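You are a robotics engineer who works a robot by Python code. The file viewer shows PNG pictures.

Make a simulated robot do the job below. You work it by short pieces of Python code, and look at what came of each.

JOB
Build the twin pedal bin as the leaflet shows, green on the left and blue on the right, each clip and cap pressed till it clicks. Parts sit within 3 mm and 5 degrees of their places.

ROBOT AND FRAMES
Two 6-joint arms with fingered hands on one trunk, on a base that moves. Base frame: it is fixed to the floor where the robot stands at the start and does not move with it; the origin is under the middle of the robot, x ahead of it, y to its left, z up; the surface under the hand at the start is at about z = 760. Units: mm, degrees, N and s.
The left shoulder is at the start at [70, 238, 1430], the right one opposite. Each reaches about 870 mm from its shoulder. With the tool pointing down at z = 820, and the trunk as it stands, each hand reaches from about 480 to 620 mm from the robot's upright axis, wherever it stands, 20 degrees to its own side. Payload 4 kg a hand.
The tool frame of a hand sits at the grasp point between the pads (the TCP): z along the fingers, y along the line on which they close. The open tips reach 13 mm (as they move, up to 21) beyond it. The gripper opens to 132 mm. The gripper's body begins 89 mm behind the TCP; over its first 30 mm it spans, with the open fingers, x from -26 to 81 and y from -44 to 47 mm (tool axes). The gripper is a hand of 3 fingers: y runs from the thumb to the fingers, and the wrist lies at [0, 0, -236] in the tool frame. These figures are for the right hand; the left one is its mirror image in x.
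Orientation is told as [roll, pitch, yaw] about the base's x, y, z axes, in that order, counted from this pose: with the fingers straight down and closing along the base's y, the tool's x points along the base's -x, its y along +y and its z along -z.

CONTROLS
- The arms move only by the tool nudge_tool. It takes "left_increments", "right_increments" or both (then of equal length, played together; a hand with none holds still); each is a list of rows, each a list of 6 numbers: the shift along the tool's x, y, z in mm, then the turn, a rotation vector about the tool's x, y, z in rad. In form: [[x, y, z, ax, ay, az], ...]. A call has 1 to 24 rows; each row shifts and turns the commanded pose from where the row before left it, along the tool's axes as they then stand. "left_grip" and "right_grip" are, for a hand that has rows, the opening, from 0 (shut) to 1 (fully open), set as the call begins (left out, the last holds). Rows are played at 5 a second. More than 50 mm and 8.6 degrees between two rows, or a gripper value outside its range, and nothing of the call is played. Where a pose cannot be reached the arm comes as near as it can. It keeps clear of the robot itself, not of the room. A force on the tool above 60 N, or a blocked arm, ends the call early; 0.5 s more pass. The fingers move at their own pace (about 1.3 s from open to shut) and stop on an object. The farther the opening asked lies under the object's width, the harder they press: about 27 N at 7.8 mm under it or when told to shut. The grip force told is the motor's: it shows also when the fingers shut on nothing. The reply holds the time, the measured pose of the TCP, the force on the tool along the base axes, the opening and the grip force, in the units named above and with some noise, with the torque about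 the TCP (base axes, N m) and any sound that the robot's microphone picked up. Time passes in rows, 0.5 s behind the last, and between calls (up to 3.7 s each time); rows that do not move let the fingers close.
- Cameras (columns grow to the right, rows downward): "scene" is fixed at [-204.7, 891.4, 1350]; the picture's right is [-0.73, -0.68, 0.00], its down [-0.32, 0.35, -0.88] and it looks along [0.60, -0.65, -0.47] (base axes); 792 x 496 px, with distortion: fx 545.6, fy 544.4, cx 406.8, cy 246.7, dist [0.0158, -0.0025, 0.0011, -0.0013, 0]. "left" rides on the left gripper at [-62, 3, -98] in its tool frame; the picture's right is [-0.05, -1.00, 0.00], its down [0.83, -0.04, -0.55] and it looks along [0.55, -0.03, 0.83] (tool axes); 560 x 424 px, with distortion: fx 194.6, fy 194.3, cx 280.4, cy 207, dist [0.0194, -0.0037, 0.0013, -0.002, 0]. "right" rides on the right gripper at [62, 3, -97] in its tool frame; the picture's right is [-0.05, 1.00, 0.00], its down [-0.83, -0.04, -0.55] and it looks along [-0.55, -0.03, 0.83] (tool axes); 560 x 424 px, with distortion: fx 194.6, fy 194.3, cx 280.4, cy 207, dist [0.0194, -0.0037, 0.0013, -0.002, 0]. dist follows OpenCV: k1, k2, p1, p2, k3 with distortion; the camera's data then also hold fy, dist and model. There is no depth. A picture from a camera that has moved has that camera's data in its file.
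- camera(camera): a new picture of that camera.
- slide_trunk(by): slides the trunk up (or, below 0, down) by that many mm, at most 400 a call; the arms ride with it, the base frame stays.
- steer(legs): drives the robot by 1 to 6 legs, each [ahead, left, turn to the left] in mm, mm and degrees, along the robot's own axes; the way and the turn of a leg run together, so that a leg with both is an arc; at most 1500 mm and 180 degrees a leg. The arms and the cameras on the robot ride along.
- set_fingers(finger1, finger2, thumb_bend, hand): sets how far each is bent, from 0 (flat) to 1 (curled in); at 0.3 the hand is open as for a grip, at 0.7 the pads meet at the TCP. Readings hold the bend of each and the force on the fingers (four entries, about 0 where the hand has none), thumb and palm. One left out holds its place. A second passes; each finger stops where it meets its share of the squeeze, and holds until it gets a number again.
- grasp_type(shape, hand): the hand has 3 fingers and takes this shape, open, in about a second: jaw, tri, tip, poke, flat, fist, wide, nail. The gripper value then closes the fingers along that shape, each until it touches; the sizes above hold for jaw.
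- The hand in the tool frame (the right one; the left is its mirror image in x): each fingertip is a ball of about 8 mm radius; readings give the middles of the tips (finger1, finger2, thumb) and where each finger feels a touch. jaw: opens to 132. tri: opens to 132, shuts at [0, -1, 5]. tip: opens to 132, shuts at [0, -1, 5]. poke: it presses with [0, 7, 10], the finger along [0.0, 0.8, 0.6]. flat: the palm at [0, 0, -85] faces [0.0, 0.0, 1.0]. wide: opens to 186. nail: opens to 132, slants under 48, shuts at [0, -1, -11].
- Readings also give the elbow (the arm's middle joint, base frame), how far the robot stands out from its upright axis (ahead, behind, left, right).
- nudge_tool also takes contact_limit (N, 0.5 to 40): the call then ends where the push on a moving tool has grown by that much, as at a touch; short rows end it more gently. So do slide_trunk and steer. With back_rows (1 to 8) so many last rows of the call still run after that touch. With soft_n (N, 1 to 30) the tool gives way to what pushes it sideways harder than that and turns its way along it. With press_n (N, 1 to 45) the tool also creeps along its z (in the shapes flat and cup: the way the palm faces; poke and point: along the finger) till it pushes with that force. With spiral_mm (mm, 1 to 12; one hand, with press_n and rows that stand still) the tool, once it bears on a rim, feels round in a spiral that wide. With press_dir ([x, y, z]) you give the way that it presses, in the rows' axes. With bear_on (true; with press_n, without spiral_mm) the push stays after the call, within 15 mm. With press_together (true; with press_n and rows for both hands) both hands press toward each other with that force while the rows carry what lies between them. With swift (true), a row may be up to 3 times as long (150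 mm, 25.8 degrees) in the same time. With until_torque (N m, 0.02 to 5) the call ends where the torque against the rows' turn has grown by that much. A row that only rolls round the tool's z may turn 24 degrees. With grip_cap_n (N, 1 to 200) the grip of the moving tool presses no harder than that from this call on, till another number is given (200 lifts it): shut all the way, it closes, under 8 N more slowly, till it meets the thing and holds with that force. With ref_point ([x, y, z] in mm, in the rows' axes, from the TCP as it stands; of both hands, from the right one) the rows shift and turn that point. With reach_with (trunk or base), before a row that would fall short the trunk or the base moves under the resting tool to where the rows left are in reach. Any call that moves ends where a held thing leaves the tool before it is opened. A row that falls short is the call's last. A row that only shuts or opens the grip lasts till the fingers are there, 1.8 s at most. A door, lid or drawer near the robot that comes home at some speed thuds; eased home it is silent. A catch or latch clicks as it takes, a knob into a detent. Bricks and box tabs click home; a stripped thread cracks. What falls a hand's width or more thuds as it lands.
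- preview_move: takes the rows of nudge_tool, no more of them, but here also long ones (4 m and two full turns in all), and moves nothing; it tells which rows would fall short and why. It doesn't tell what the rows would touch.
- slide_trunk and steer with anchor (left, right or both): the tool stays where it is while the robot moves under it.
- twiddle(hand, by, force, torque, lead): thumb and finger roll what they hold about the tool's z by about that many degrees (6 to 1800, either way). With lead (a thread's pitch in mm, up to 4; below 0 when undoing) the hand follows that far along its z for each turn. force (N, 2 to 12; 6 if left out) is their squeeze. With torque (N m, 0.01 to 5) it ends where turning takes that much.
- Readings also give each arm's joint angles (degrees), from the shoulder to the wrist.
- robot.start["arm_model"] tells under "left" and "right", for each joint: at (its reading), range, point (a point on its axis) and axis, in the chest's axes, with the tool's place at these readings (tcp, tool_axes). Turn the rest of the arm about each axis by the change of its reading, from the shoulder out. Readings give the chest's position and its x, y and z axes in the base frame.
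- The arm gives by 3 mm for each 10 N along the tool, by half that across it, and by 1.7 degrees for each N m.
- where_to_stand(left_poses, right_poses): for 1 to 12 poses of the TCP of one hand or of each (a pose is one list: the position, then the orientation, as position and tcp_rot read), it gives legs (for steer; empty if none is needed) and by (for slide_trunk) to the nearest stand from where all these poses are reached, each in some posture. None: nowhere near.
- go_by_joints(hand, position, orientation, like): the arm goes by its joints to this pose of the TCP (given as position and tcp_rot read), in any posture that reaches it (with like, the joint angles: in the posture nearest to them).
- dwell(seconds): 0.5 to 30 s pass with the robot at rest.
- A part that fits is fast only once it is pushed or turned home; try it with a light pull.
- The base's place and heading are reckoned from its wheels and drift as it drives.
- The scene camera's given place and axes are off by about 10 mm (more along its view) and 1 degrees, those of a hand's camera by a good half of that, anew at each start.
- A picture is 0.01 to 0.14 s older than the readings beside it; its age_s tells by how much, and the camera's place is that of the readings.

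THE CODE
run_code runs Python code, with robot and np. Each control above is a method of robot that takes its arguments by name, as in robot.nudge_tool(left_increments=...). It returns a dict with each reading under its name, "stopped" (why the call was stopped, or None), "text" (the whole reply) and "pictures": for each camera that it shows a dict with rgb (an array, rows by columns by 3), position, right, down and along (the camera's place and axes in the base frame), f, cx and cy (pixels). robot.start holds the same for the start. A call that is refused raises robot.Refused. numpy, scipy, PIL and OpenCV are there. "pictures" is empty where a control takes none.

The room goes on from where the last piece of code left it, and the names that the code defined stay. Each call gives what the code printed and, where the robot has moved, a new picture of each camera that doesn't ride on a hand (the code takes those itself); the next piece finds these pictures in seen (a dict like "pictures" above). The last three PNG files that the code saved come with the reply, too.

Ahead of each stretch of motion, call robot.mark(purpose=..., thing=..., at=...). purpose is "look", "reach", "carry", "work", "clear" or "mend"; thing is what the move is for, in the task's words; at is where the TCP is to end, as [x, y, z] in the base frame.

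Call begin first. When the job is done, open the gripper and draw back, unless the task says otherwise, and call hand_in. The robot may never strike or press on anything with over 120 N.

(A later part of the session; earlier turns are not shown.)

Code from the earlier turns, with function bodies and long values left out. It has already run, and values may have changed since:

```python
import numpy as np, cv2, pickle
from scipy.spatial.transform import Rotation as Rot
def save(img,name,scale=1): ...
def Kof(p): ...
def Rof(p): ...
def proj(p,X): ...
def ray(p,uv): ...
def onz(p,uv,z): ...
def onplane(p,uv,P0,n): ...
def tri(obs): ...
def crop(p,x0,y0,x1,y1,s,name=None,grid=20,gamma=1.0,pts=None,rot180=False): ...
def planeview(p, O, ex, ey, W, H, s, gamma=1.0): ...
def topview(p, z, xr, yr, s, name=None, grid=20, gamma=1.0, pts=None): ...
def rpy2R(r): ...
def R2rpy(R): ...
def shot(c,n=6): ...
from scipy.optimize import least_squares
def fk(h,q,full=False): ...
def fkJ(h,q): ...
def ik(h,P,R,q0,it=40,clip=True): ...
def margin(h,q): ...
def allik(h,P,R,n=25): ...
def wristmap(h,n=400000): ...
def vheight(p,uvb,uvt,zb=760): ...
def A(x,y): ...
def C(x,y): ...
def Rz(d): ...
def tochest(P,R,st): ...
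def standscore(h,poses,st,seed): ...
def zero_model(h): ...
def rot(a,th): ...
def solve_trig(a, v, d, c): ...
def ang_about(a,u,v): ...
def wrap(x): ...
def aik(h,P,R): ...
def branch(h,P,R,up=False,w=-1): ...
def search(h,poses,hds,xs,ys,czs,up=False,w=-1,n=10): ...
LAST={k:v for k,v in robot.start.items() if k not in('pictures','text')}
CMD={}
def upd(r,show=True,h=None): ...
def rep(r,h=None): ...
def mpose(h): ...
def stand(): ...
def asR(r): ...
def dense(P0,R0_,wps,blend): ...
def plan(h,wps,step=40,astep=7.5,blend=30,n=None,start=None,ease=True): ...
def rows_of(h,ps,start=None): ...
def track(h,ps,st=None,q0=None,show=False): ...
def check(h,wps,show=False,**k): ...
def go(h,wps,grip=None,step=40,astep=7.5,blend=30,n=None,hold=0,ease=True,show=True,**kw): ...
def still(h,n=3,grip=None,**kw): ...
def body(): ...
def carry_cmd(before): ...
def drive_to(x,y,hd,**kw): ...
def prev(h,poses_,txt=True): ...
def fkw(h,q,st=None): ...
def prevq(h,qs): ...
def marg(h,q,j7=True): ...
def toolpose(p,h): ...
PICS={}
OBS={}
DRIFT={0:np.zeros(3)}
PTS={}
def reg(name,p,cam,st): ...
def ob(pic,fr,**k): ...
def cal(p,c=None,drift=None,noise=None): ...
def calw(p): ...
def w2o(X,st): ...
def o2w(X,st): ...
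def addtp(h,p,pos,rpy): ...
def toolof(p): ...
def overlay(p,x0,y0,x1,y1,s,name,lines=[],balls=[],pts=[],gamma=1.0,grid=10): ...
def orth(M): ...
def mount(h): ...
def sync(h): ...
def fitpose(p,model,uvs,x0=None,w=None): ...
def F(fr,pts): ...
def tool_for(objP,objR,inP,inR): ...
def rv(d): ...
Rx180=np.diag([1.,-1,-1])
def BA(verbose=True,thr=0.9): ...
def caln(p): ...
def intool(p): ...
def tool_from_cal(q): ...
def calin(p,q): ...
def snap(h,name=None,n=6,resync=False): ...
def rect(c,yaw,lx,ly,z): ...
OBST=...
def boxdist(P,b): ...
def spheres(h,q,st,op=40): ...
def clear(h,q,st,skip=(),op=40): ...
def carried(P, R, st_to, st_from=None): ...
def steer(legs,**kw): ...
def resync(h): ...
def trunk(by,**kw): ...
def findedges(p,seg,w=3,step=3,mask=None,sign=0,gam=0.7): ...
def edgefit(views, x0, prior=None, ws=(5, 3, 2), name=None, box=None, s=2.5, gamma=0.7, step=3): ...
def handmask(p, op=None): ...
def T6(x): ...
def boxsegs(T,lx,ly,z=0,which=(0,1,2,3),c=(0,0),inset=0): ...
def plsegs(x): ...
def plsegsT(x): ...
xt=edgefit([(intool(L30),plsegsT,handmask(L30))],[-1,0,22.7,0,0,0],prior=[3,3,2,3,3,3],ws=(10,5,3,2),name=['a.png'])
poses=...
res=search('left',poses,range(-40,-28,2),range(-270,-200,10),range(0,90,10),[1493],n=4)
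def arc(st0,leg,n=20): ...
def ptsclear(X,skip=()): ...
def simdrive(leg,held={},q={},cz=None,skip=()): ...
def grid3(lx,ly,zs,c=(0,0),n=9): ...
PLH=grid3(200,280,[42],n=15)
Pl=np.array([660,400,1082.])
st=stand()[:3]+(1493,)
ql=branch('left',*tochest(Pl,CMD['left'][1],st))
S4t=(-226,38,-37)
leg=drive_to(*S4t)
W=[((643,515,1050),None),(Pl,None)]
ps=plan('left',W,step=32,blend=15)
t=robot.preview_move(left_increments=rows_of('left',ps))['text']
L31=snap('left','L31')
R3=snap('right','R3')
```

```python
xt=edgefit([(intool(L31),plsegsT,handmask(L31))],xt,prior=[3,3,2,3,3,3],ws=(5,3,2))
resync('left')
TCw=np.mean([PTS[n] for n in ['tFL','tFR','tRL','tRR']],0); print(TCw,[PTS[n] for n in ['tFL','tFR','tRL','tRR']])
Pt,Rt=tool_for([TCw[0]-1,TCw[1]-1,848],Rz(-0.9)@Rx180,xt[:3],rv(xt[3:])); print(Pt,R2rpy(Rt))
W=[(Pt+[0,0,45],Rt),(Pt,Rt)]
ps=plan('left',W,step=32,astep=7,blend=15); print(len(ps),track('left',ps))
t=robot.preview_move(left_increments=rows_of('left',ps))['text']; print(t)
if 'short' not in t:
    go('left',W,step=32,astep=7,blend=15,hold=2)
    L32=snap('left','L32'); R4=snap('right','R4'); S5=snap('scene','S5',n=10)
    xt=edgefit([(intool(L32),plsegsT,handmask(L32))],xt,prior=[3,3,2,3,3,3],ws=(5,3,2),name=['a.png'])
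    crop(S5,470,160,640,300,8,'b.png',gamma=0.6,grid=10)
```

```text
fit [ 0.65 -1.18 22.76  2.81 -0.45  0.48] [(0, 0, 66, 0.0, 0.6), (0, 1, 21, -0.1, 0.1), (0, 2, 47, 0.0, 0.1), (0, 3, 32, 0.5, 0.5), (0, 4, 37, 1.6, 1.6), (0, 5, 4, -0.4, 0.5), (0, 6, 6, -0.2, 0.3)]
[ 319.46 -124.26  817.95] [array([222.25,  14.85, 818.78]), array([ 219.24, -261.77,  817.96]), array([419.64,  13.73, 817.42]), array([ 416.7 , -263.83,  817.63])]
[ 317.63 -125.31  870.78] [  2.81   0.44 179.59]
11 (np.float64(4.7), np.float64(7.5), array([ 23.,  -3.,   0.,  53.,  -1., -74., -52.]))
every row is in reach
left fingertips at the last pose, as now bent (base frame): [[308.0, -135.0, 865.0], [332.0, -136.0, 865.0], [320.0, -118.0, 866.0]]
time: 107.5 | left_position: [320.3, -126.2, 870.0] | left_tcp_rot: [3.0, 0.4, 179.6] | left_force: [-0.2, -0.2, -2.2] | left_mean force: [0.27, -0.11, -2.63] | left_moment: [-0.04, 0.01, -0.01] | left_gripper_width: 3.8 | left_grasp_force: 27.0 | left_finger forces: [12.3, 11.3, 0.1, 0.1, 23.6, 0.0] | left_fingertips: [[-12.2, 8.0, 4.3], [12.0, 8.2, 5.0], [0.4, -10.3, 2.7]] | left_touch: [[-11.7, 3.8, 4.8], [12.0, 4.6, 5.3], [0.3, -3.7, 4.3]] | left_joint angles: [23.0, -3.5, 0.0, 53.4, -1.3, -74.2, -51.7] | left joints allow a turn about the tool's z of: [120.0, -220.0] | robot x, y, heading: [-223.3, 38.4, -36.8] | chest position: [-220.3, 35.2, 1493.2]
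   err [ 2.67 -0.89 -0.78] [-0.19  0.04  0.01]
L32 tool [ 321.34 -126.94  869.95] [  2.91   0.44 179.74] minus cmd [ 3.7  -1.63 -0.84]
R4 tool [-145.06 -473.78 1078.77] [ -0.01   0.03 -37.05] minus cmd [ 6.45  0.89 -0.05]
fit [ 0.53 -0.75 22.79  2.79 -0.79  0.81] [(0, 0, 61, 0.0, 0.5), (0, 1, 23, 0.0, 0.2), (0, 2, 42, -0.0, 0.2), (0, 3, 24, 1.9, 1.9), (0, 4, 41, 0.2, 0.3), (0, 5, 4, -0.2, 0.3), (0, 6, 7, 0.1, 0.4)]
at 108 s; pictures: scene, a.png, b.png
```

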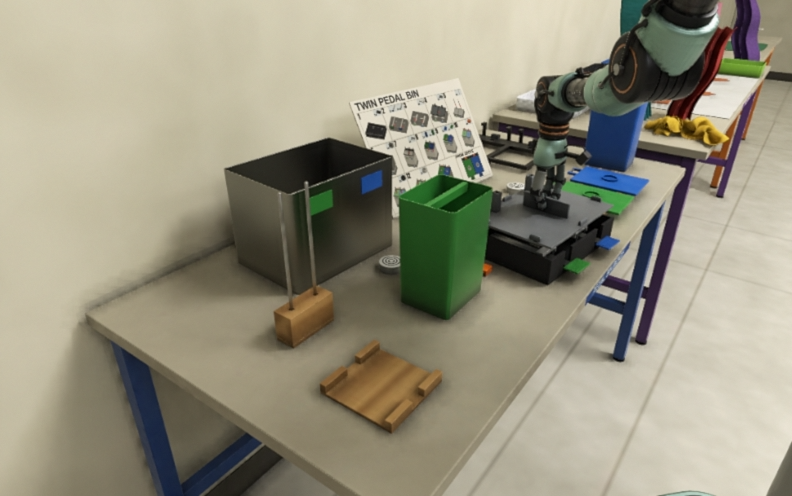

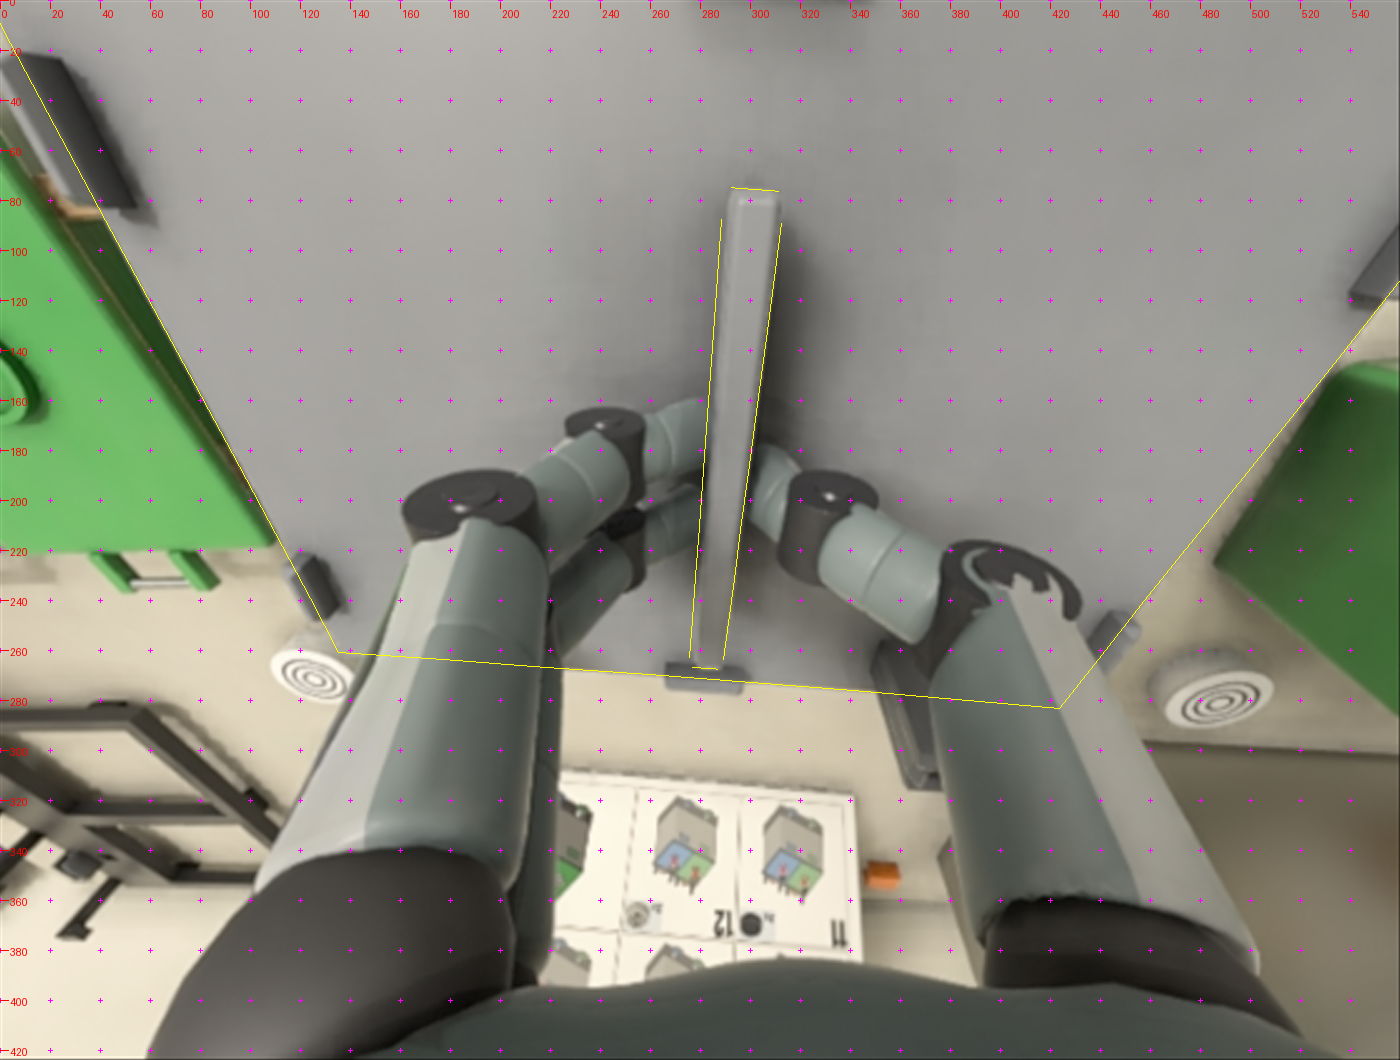

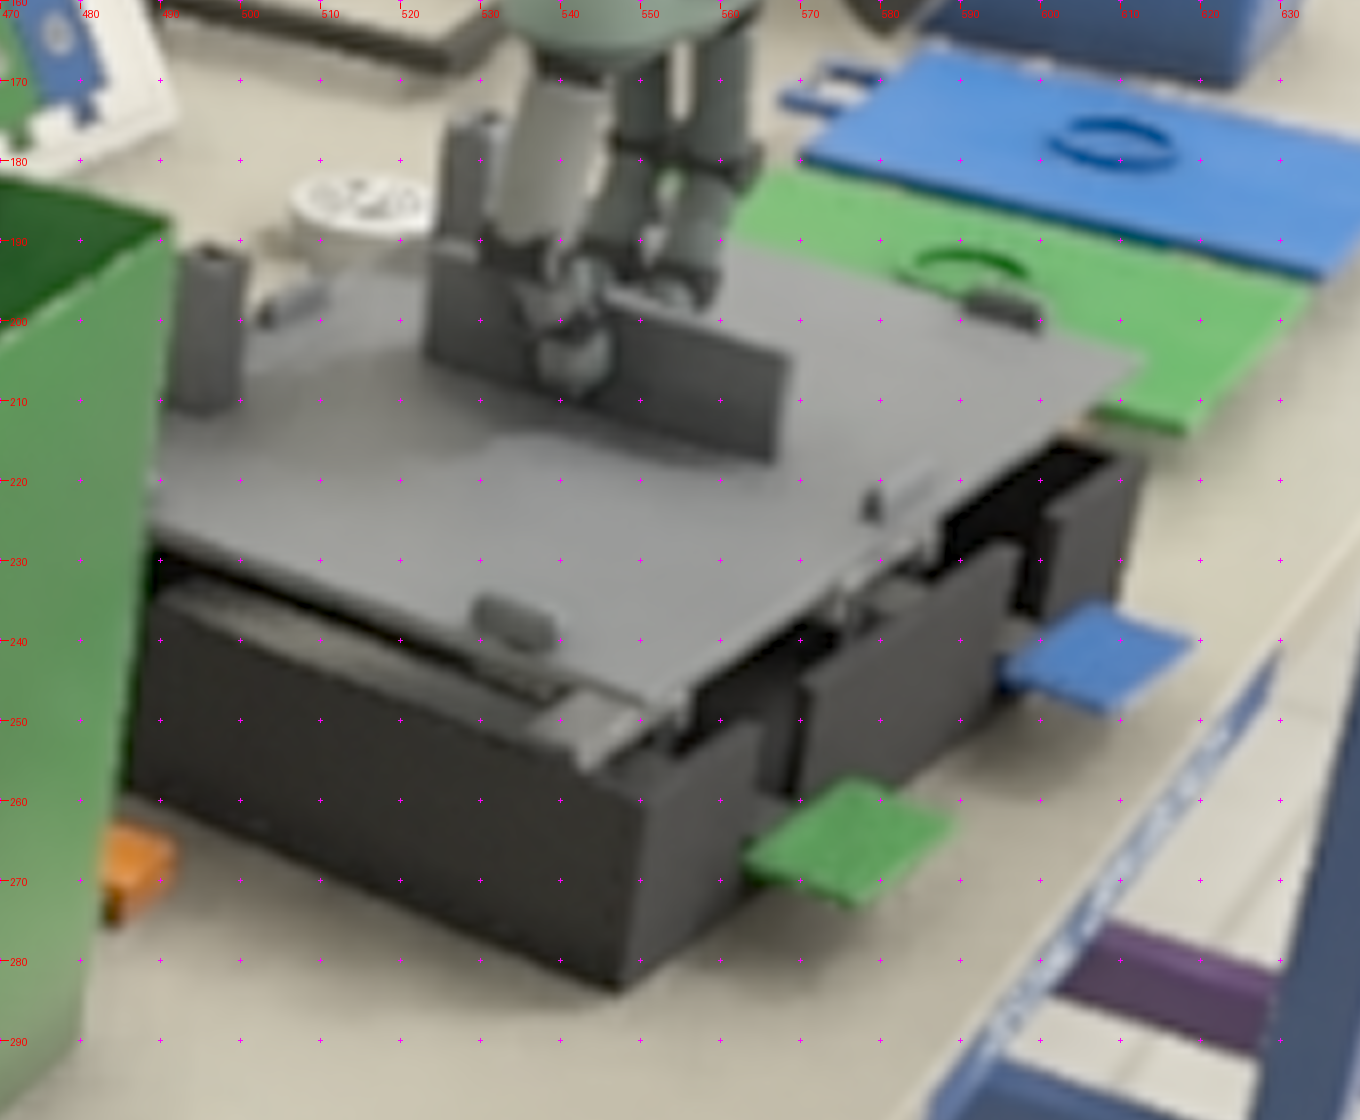

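```python
PICS.pop('S5',None)
ob('L32',(0,0,2.5),capR=(313,679),capL=(1220,704),lfL=(853,794),gRL=(275,546))
q=dict(cal(L32)); 
def relocate(p,obs,prior=(4,4,1,.15,.15,.5)):
    q0=cal(p); X=np.array([PTS[n] if isinstance(n,str) else n for n,uv in obs]); U=np.array([uv for n,uv in obs]); Pt,_=toolof(p)
    def mv(x):
        Q=rv(x[3:]); q=dict(q0); q['position']=Q@(q0['position']-Pt)+Pt+x[:3]; q['right'],q['down'],q['along']=Rof(q0)@Q.T; return q
    s=least_squares(lambda x:np.r_[(proj(mv(x),X)-U).ravel()/0.4,x/np.array(prior)],np.zeros(6),loss='soft_l1',f_scale=2)
    print('reloc',s.x,(proj(mv(s.x),X)-U).round(1).tolist()); return mv(s.x),s.x
qw,d=relocate(L32,[(n,OBS[n]['L32']) for n in ['capR','capL','lfL','gRL']])
P,R=tool_from_cal(qw); print('tool in world',P,R2rpy(R)); print('plate',P+R@xt[:3],np.degrees(Rot.from_matrix(R@rv(xt[3:])@Rx180).as_rotvec()))
cs=cal(S5)
def traysegs(x):
    T=T6(np.r_[x[:2],818.2,0,0,x[2]]); a,b=98.8,138.7
    return [(T((-a,b,0)),T((40,b,0))),(T((-a,b,-58)),T((40,b,-58))),(T((-a,b,-58)),T((-a,b,-2))),(T((-a,-b,-58)),T((-a,-b,-2))),(T((-a,b,-58)),T((-a,100,-58)))]
xtr=edgefit([(cs,traysegs,None)],[319.5,-124.3,-0.7],prior=[2,2,.3],name=['a.png'],box=[(470,160,640,300)],s=8,step=2)
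def pls(x):
    T=T6(np.r_[x[:2],x[3],0,0,x[2]]); a,b=100.1,139.8
    return [(T((-a,b,-4)),T((-70,b,-4))),(T((-20,b,-4)),T((40,b,-4))),(T((-a,b,-4)),T((-a,-b,-4))),(T((-a,-b,0)),T((-65,-b,0))),(T((-20,-b,0)),T((50,-b,0))),(T((-58.7,0,3)),T((-58.7,0,32))),(T((50.9,4.5,3)),T((50.9,4.5,30))),(T((-58,4.5,0)),T((45,4.5,0)))]
xps=edgefit([(cs,pls,None)],[321,-126,-0.9,847.2],prior=[5,5,1,.7],name=['b.png'],box=[(470,160,640,300)],s=8,step=2)
```

```text
reloc [ 0.09  5.5  -0.32  0.03 -0.08  0.89] [[1.1, 0.2], [-0.3, -0.1], [0.3, 0.7], [-0.5, -0.4]]
tool in world [ 321.43 -121.45  869.63] [   2.88    0.52 -179.37]
plate [ 322.17 -121.83  846.84] [-0.1   0.25 -0.2 ]
fit [ 319.74 -125.62   -0.61] [(0, 0, 29, -0.3, 0.4), (0, 1, 29, 0.2, 0.2), (0, 2, 12, -0.0, 0.1), (0, 3, 10, 0.1, 0.1), (0, 4, 6, -0.1, 0.1)]
fit [ 323.51 -123.86    0.59  847.08] [(0, 0, 8, -0.5, 0.5), (0, 1, 13, -0.1, 0.2), (0, 2, 34, -0.1, 0.2), (0, 3, 8, -0.1, 0.1), (0, 4, 14, 0.1, 0.1), (0, 5, 7, 1.3, 1.3), (0, 6, 6, -0.1, 0.1), (0, 7, 13, 0.3, 0.3)]
at 108 s; pictures: a.png, b.png
```

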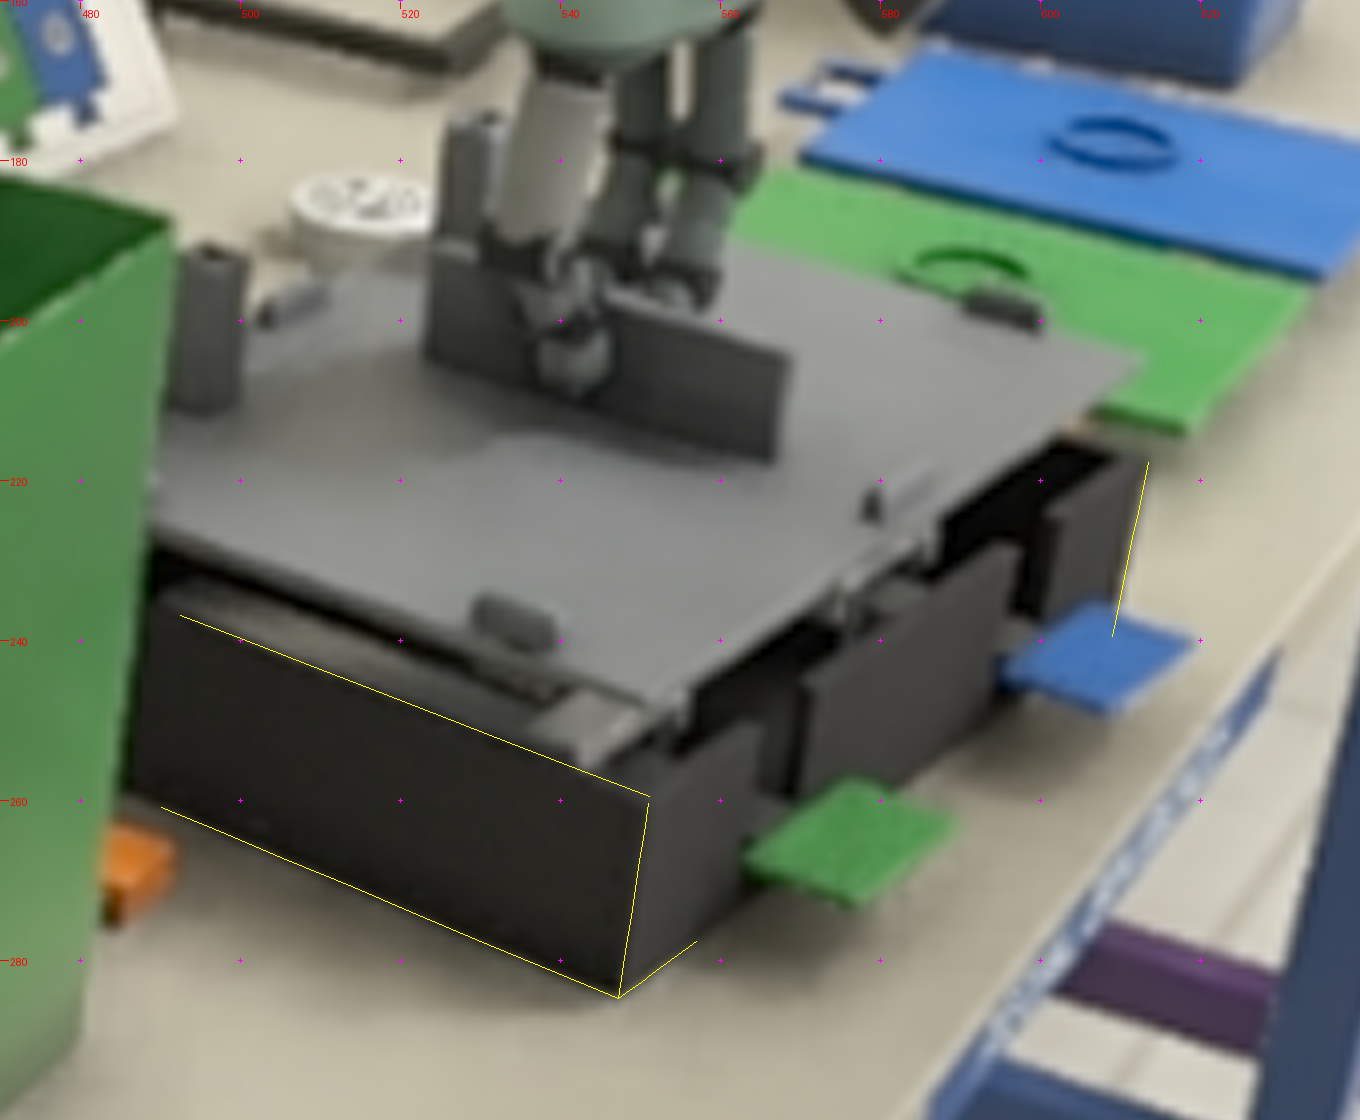

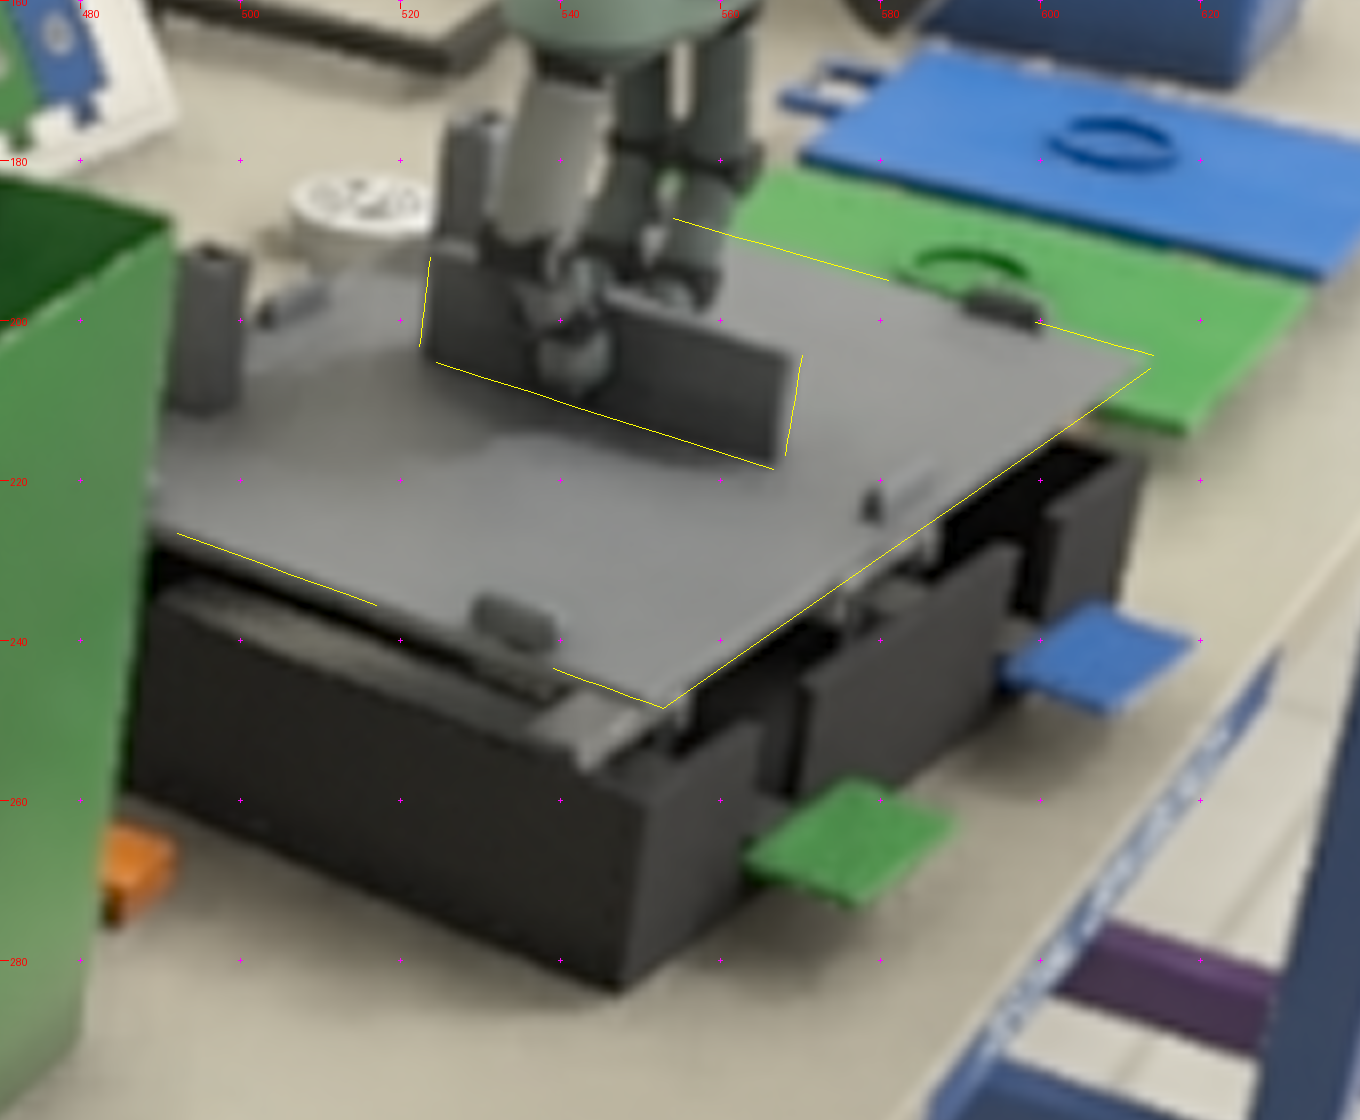

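```python
P,R=CMD['left']; Rn=Rz(-0.7)@rv([0.1,-0.2,0])@R
go('left',[(P+[-3.1,-2.1,-11],Rn)],step=6,hold=1,show=False)
P,R=CMD['left']
r=go('left',[(P+[0,0,-16],None)],step=2,ease=False,contact_limit=5)
L33=snap('left','L33'); S6=snap('scene',None,n=10)
xt2=edgefit([(intool(L33),plsegsT,handmask(L33))],xt,prior=[3,3,2,3,3,3],ws=(5,3,2))
P,R=toolof(L33); print('plate',P+R@xt2[:3],np.degrees(Rot.from_matrix(R@rv(xt2[3:])@Rx180).as_rotvec()))
crop(S6,470,160,640,300,8,'b.png',gamma=0.6,grid=10)
```

```text
time: 110.4 | left_position: [317.8, -130.6, 849.1] | left_tcp_rot: [2.8, 0.4, 179.2] | left_force: [0.2, -1.6, -1.8] | left_moment: [0.01, -0.03, -0.03] | left_gripper_width: 3.9 | left_grasp_force: 27.0 | left_finger forces: [12.5, 12.7, 0.0, 0.0, 23.7, 0.0] | left_fingertips: [[-12.2, 8.0, 4.3], [12.0, 8.2, 5.0], [0.0, -8.8, 3.2]] | left_touch: [[-10.9, 3.9, 3.8], [12.7, 3.9, 3.7], [-0.8, -4.3, 3.8]] | left_joint angles: [24.6, -3.9, 0.0, 47.0, -1.7, -69.4, -51.7] | left joints allow a turn about the tool's z of: [120.0, -220.0] | robot x, y, heading: [-223.3, 38.4, -36.8] | chest position: [-220.0, 34.8, 1493.1] | stopped in row 7 (left hand): the force on the tool changed by as much as was asked; the commanded pose now lies on the row's line, as far along as the tool got
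   err [ 3.27 -3.19  5.32] [-0.09  0.24  0.31]
L33 tool [ 315.87 -128.54  848.54] [  2.68   0.53 179.2 ] minus cmd [ 0. -0.  0.]
fit [ 0.45 -0.65 21.14  3.69 -0.86  0.6 ] [(0, 0, 29, -0.1, 0.9), (0, 1, 22, 0.1, 0.2), (0, 2, 46, -0.1, 0.2), (0, 3, 7, 2.1, 2.1), (0, 4, 39, -0.0, 0.1), (0, 5, 3, 0.9, 0.9), (0, 6, 6, 0.0, 0.1)]
plate [ 316.51 -128.89  827.39] [ 1.02  0.31 -1.42]
at 110 s; pictures: scene, b.png
```

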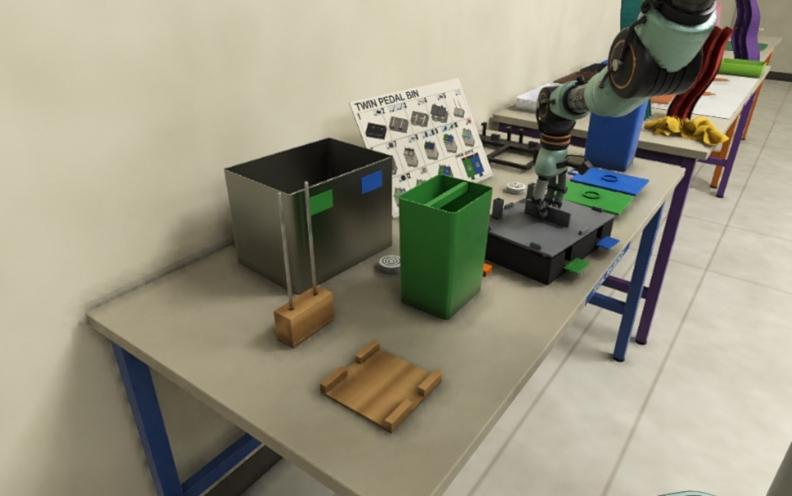

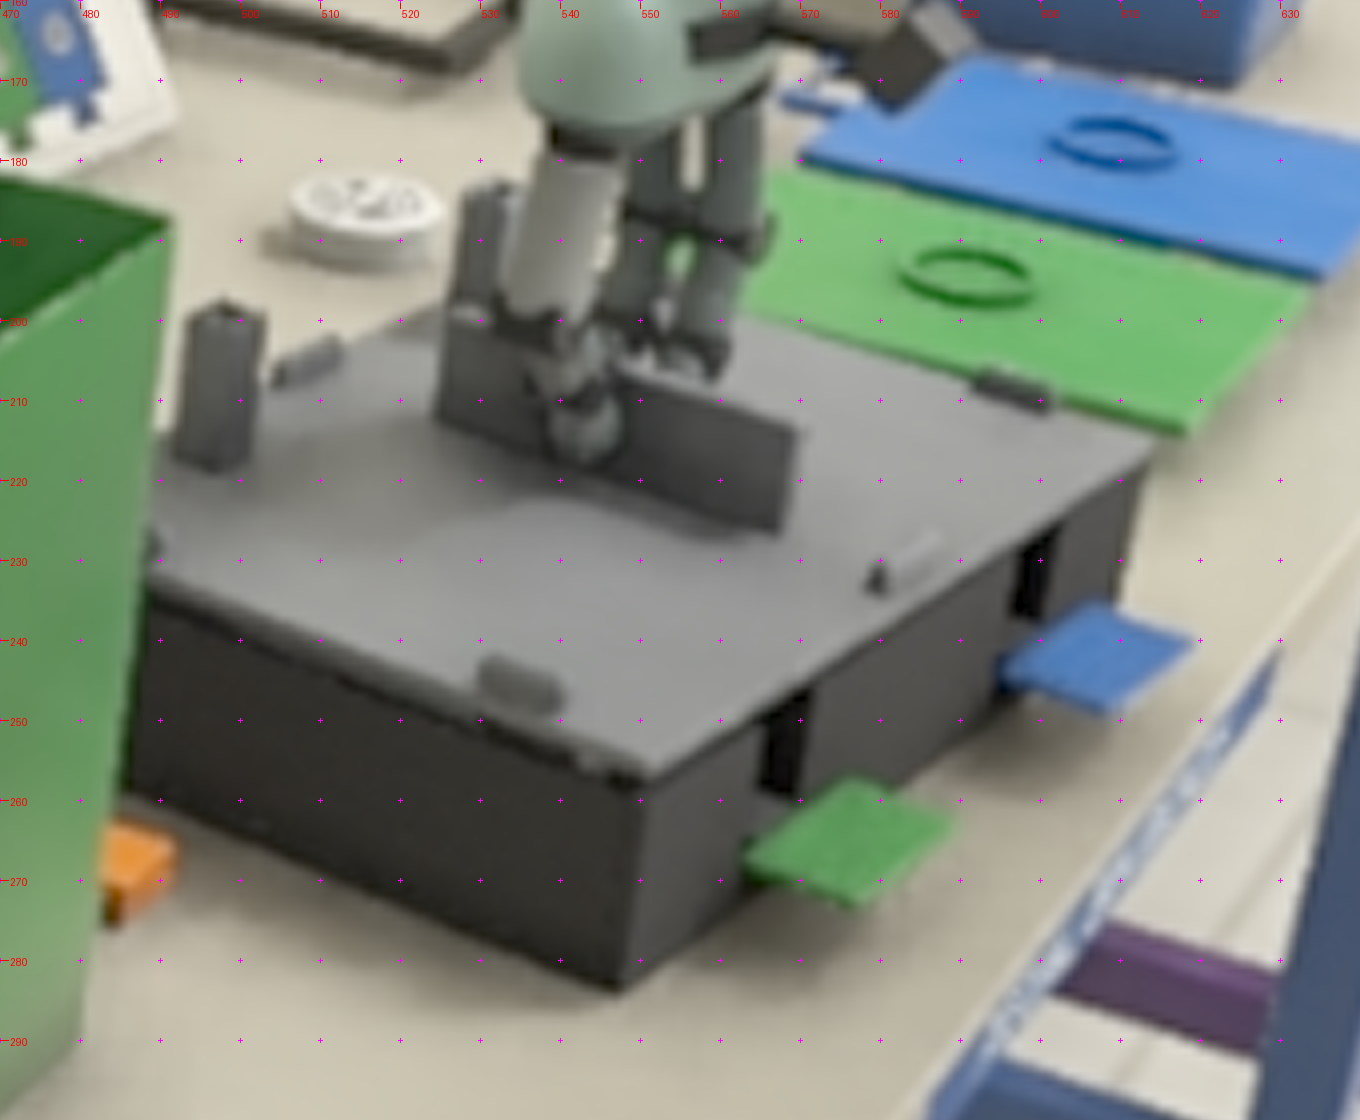

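```python
def track_pt(pa,uva,pb,X,r=7,srch=6):
    # warp the patch round X from pa into pb by the horizontal plane through X, then match
    qa,qb=pa,pb; c=proj(qb,X)[0]; c0=np.round(c).astype(int); up=4
    g=np.arange(-r*up,r*up+1)/up; U,V=np.meshgrid(c[0]+g,c[1]+g)
    W=onz(qb,np.c_[U.ravel(),V.ravel()],X[2]); uv=proj(qa,W)+(np.array(uva)-proj(qa,X)[0])
    T=cv2.remap(np.float32(qa['rgb']),np.float32(uv[:,0].reshape(U.shape)),np.float32(uv[:,1].reshape(U.shape)),cv2.INTER_CUBIC)
    g2=np.arange(-(r+srch)*up,(r+srch)*up+1)/up; U,V=np.meshgrid(c[0]+g2,c[1]+g2)
    I=cv2.remap(np.float32(qb['rgb']),np.float32(U),np.float32(V),cv2.INTER_CUBIC)
    m=cv2.matchTemplate(I,T,cv2.TM_CCOEFF_NORMED); k=np.unravel_index(m.argmax(),m.shape)
    return c+(np.array([k[1],k[0]])-srch*up)/up,float(m.max())
DRIFT[4]=np.array([0.1,5.5,0.89])
o=[]
for n in ['capR','capL','lfL','gRL']:
    uv,sc=track_pt(qw,OBS[n]['L32'],calw(L33),PTS[n],r=5); print(n,uv,sc); 
    if sc>0.85: o.append((n,uv))
q33,d=relocate(L33,o)
P,R=tool_from_cal(q33); print('plate',P+R@xt2[:3],np.degrees(Rot.from_matrix(R@rv(xt2[3:])@Rx180).as_rotvec()))
overlay(intool(L33),0,0,560,424,2.5,'a.png',lines=[s[:2] for s in plsegsT(xt2)],gamma=0.7,grid=20)
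cs=cal(S6)
xps=edgefit([(cs,lambda x:[s for i,s in enumerate(pls(x)) if i!=5],None)],[318,-125,-0.6,826.5],prior=[5,5,1,1],name=['b.png'],box=[(470,180,640,300)],s=8,step=2)
R5=snap('right','R5'); crop(R5,430,120,560,270,8,'c.png',gamma=0.55,grid=10)
```

```text
capR [120.39 286.19] 0.8706573843955994
capL [502.83 295.12] 0.8976500034332275
lfL [346.28 329.69] 0.9854366183280945
gRL [101.97 233.98] 0.9242486953735352
reloc [ 1.37  2.19  0.4   0.03 -0.1   1.1 ] [[1.1, 0.1], [-0.3, -0.0], [0.5, 0.5], [-0.6, -0.2]]
plate [ 317.91 -126.68  827.79] [ 1.04  0.22 -0.32]
fit [ 346.94 -192.72   -1.34  793.03] [(0, 0, 7, -0.2, 0.3), (0, 1, 12, -0.0, 0.1), (0, 2, 33, 0.0, 0.1), (0, 3, 8, -0.5, 0.6), (0, 4, 11, 0.2, 0.2), (0, 6, 10, 0.1, 0.3)]
R5 tool [-144.89 -474.06 1078.65] [ -0.01   0.05 -37.06] minus cmd [ 6.63  0.61 -0.17]
at 110 s; pictures: a.png, b.png, c.png
```

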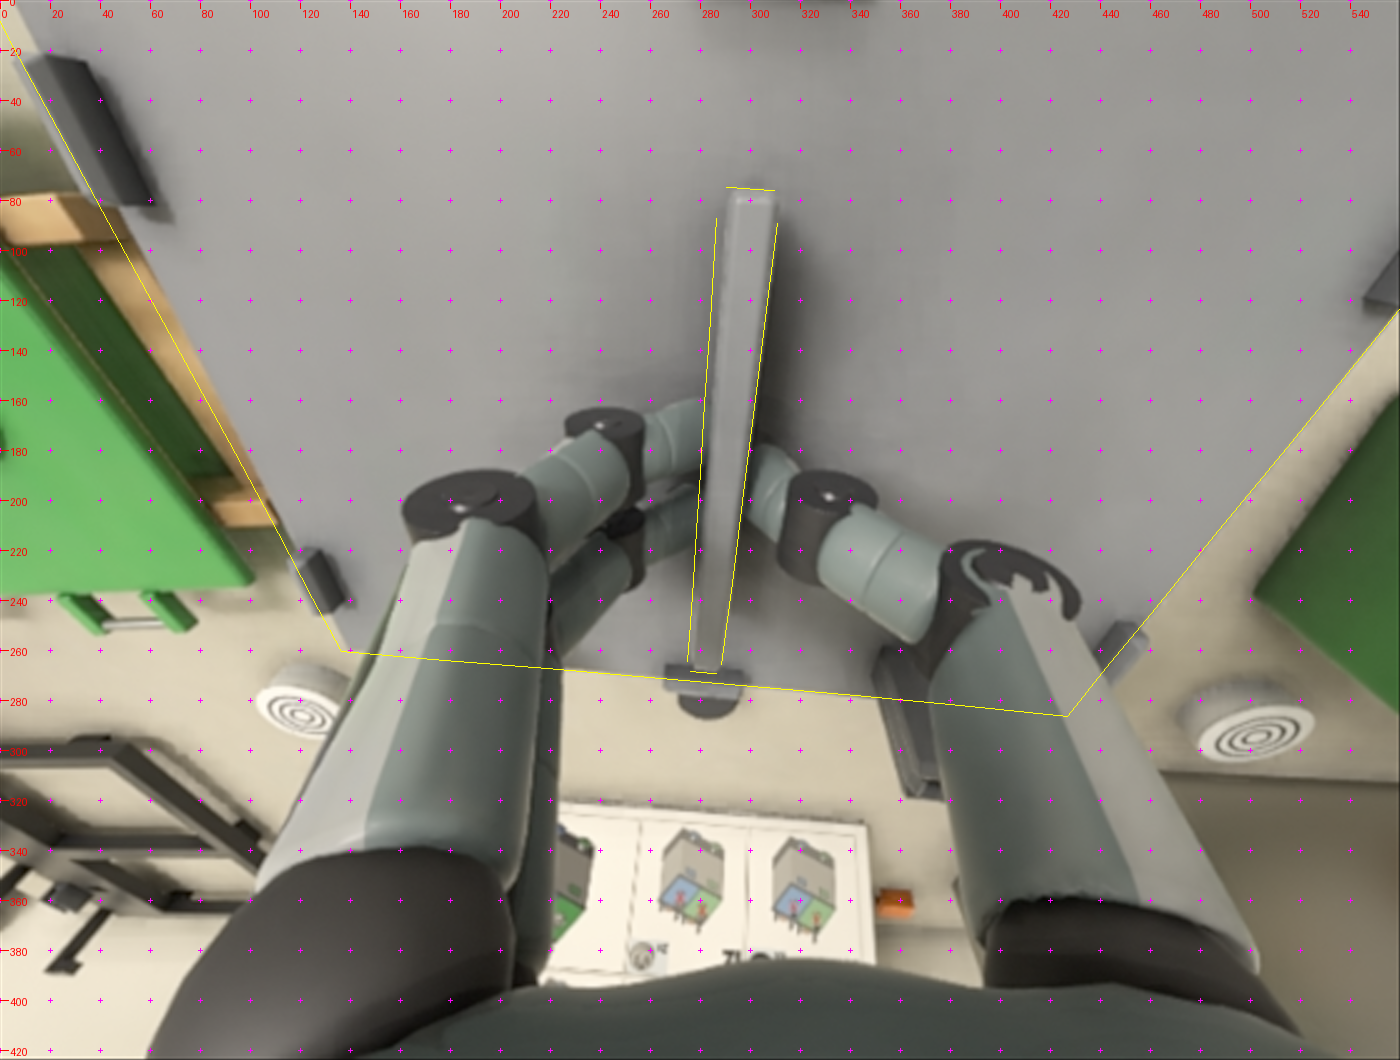

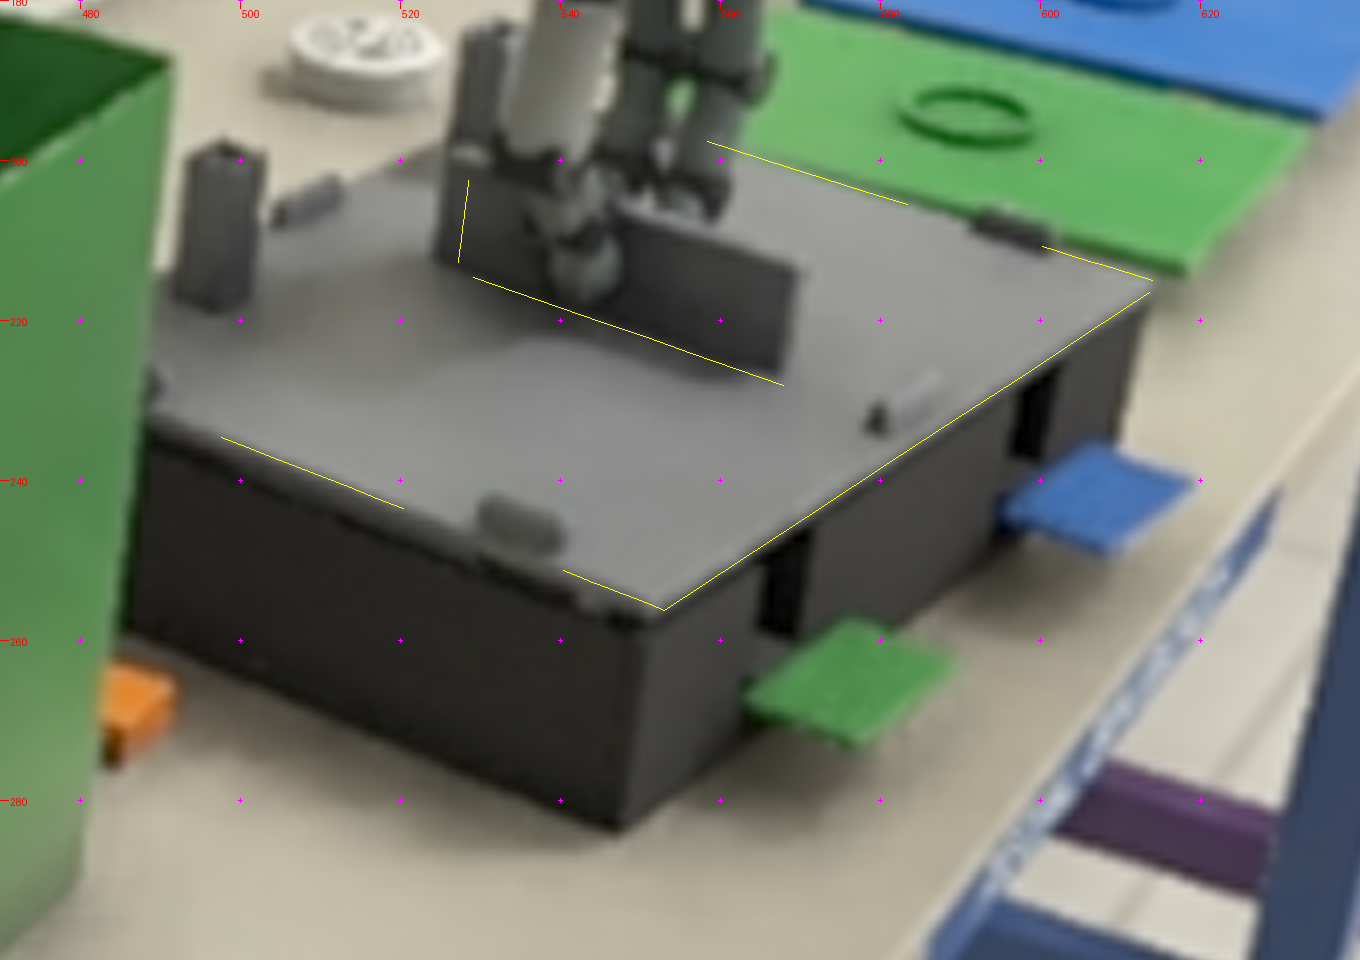

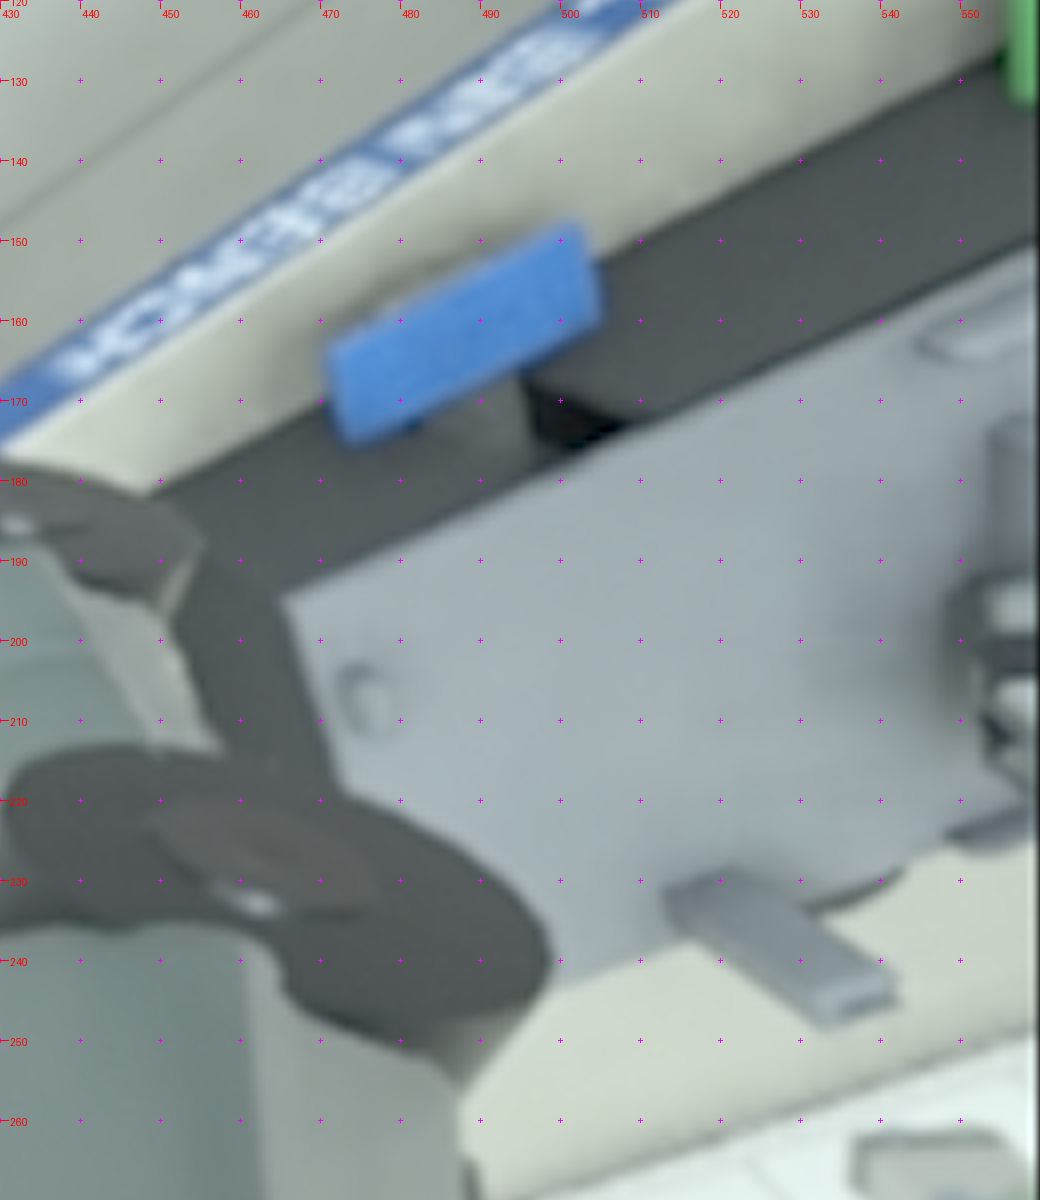

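```python
def edgefit(views,x0,prior=None,ws=(5,3,2),name=None,box=None,s=2.5,gamma=0.7,step=3,start=None,quiet=False):
    x=np.array(x0 if start is None else start,float); x0=np.array(x0,float)
    for w in ws:
        D=[]
        for vi,(p,sf,mask) in enumerate(views):
            for si,sg in enumerate(sf(x)):
                E=findedges(p,sg,w,step,mask,sg[2] if len(sg)>2 else 0)
                if E: D.append((vi,si,np.array([e[0] for e in E]),np.array([e[1] for e in E]),np.array([e[2] for e in E])))
        def f(z,det=False,c=max(0.6,w/4)):
            S=[sf(z) for p,sf,m in views]; out=[]
            for vi,si,t,uv,n in D:
                A,B=np.array(S[vi][si][0],float),np.array(S[vi][si][1],float)
                e=((proj(views[vi][0],A+(B-A)*t[:,None])-uv)*n).sum(1)
                out.append(e if det else np.sign(e)*c*np.sqrt(np.log1p((e/c)**2))/np.sqrt(1+len(e)/8)/0.4)
            if det: return out
            if prior is not None: out.append((z-x0)/np.array(prior))
            return np.concatenate(out)
        sol=least_squares(f,x); x=sol.x
    sd=np.sqrt(np.diag(np.linalg.pinv(sol.jac.T@sol.jac)))
    if not quiet: print('fit',x,'+-',sd,[(D[i][0],D[i][1],len(e),round(float(np.median(e)),1),round(float(np.median(abs(e))),1)) for i,e in enumerate(f(x,True))])
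    if name:
        for vi,(p,sf,mask) in enumerate(views[:len(name)]):
            if not name[vi]: continue
            b=box[vi] if box else (0,0,p['rgb'].shape[1],p['rgb'].shape[0]); sc=s[vi] if np.ndim(s) else s
            overlay(p,*b,sc,name[vi],lines=[sg[:2] for sg in sf(x)],gamma=gamma,grid=20)
    return x
xt2=edgefit([(intool(L33),plsegsT,handmask(L33))],xt,prior=[3,3,1,3,3,3],ws=(9,5,3,2),name=['a.png'],start=[0.5,-1.5,22.7,4.5,-0.8,0.8])
P,R=tool_from_cal(q33); print('plate',P+R@xt2[:3],np.degrees(Rot.from_matrix(R@rv(xt2[3:])@Rx180).as_rotvec()))
```

```text
fit [ 0.85 -1.85 22.68  3.98 -0.29  1.06] +- [0.08 0.11 0.07 0.04 0.08 0.13] [(0, 0, 68, 0.1, 0.3), (0, 1, 22, -0.0, 0.1), (0, 2, 47, -0.0, 0.1), (0, 3, 30, 0.4, 0.4), (0, 4, 30, 1.8, 1.8), (0, 5, 4, -0.3, 0.3), (0, 6, 6, -0.2, 0.2)]
plate [ 318.32 -125.55  826.2 ] [ 1.33 -0.36 -0.76]
at 110 s; pictures: a.png
```

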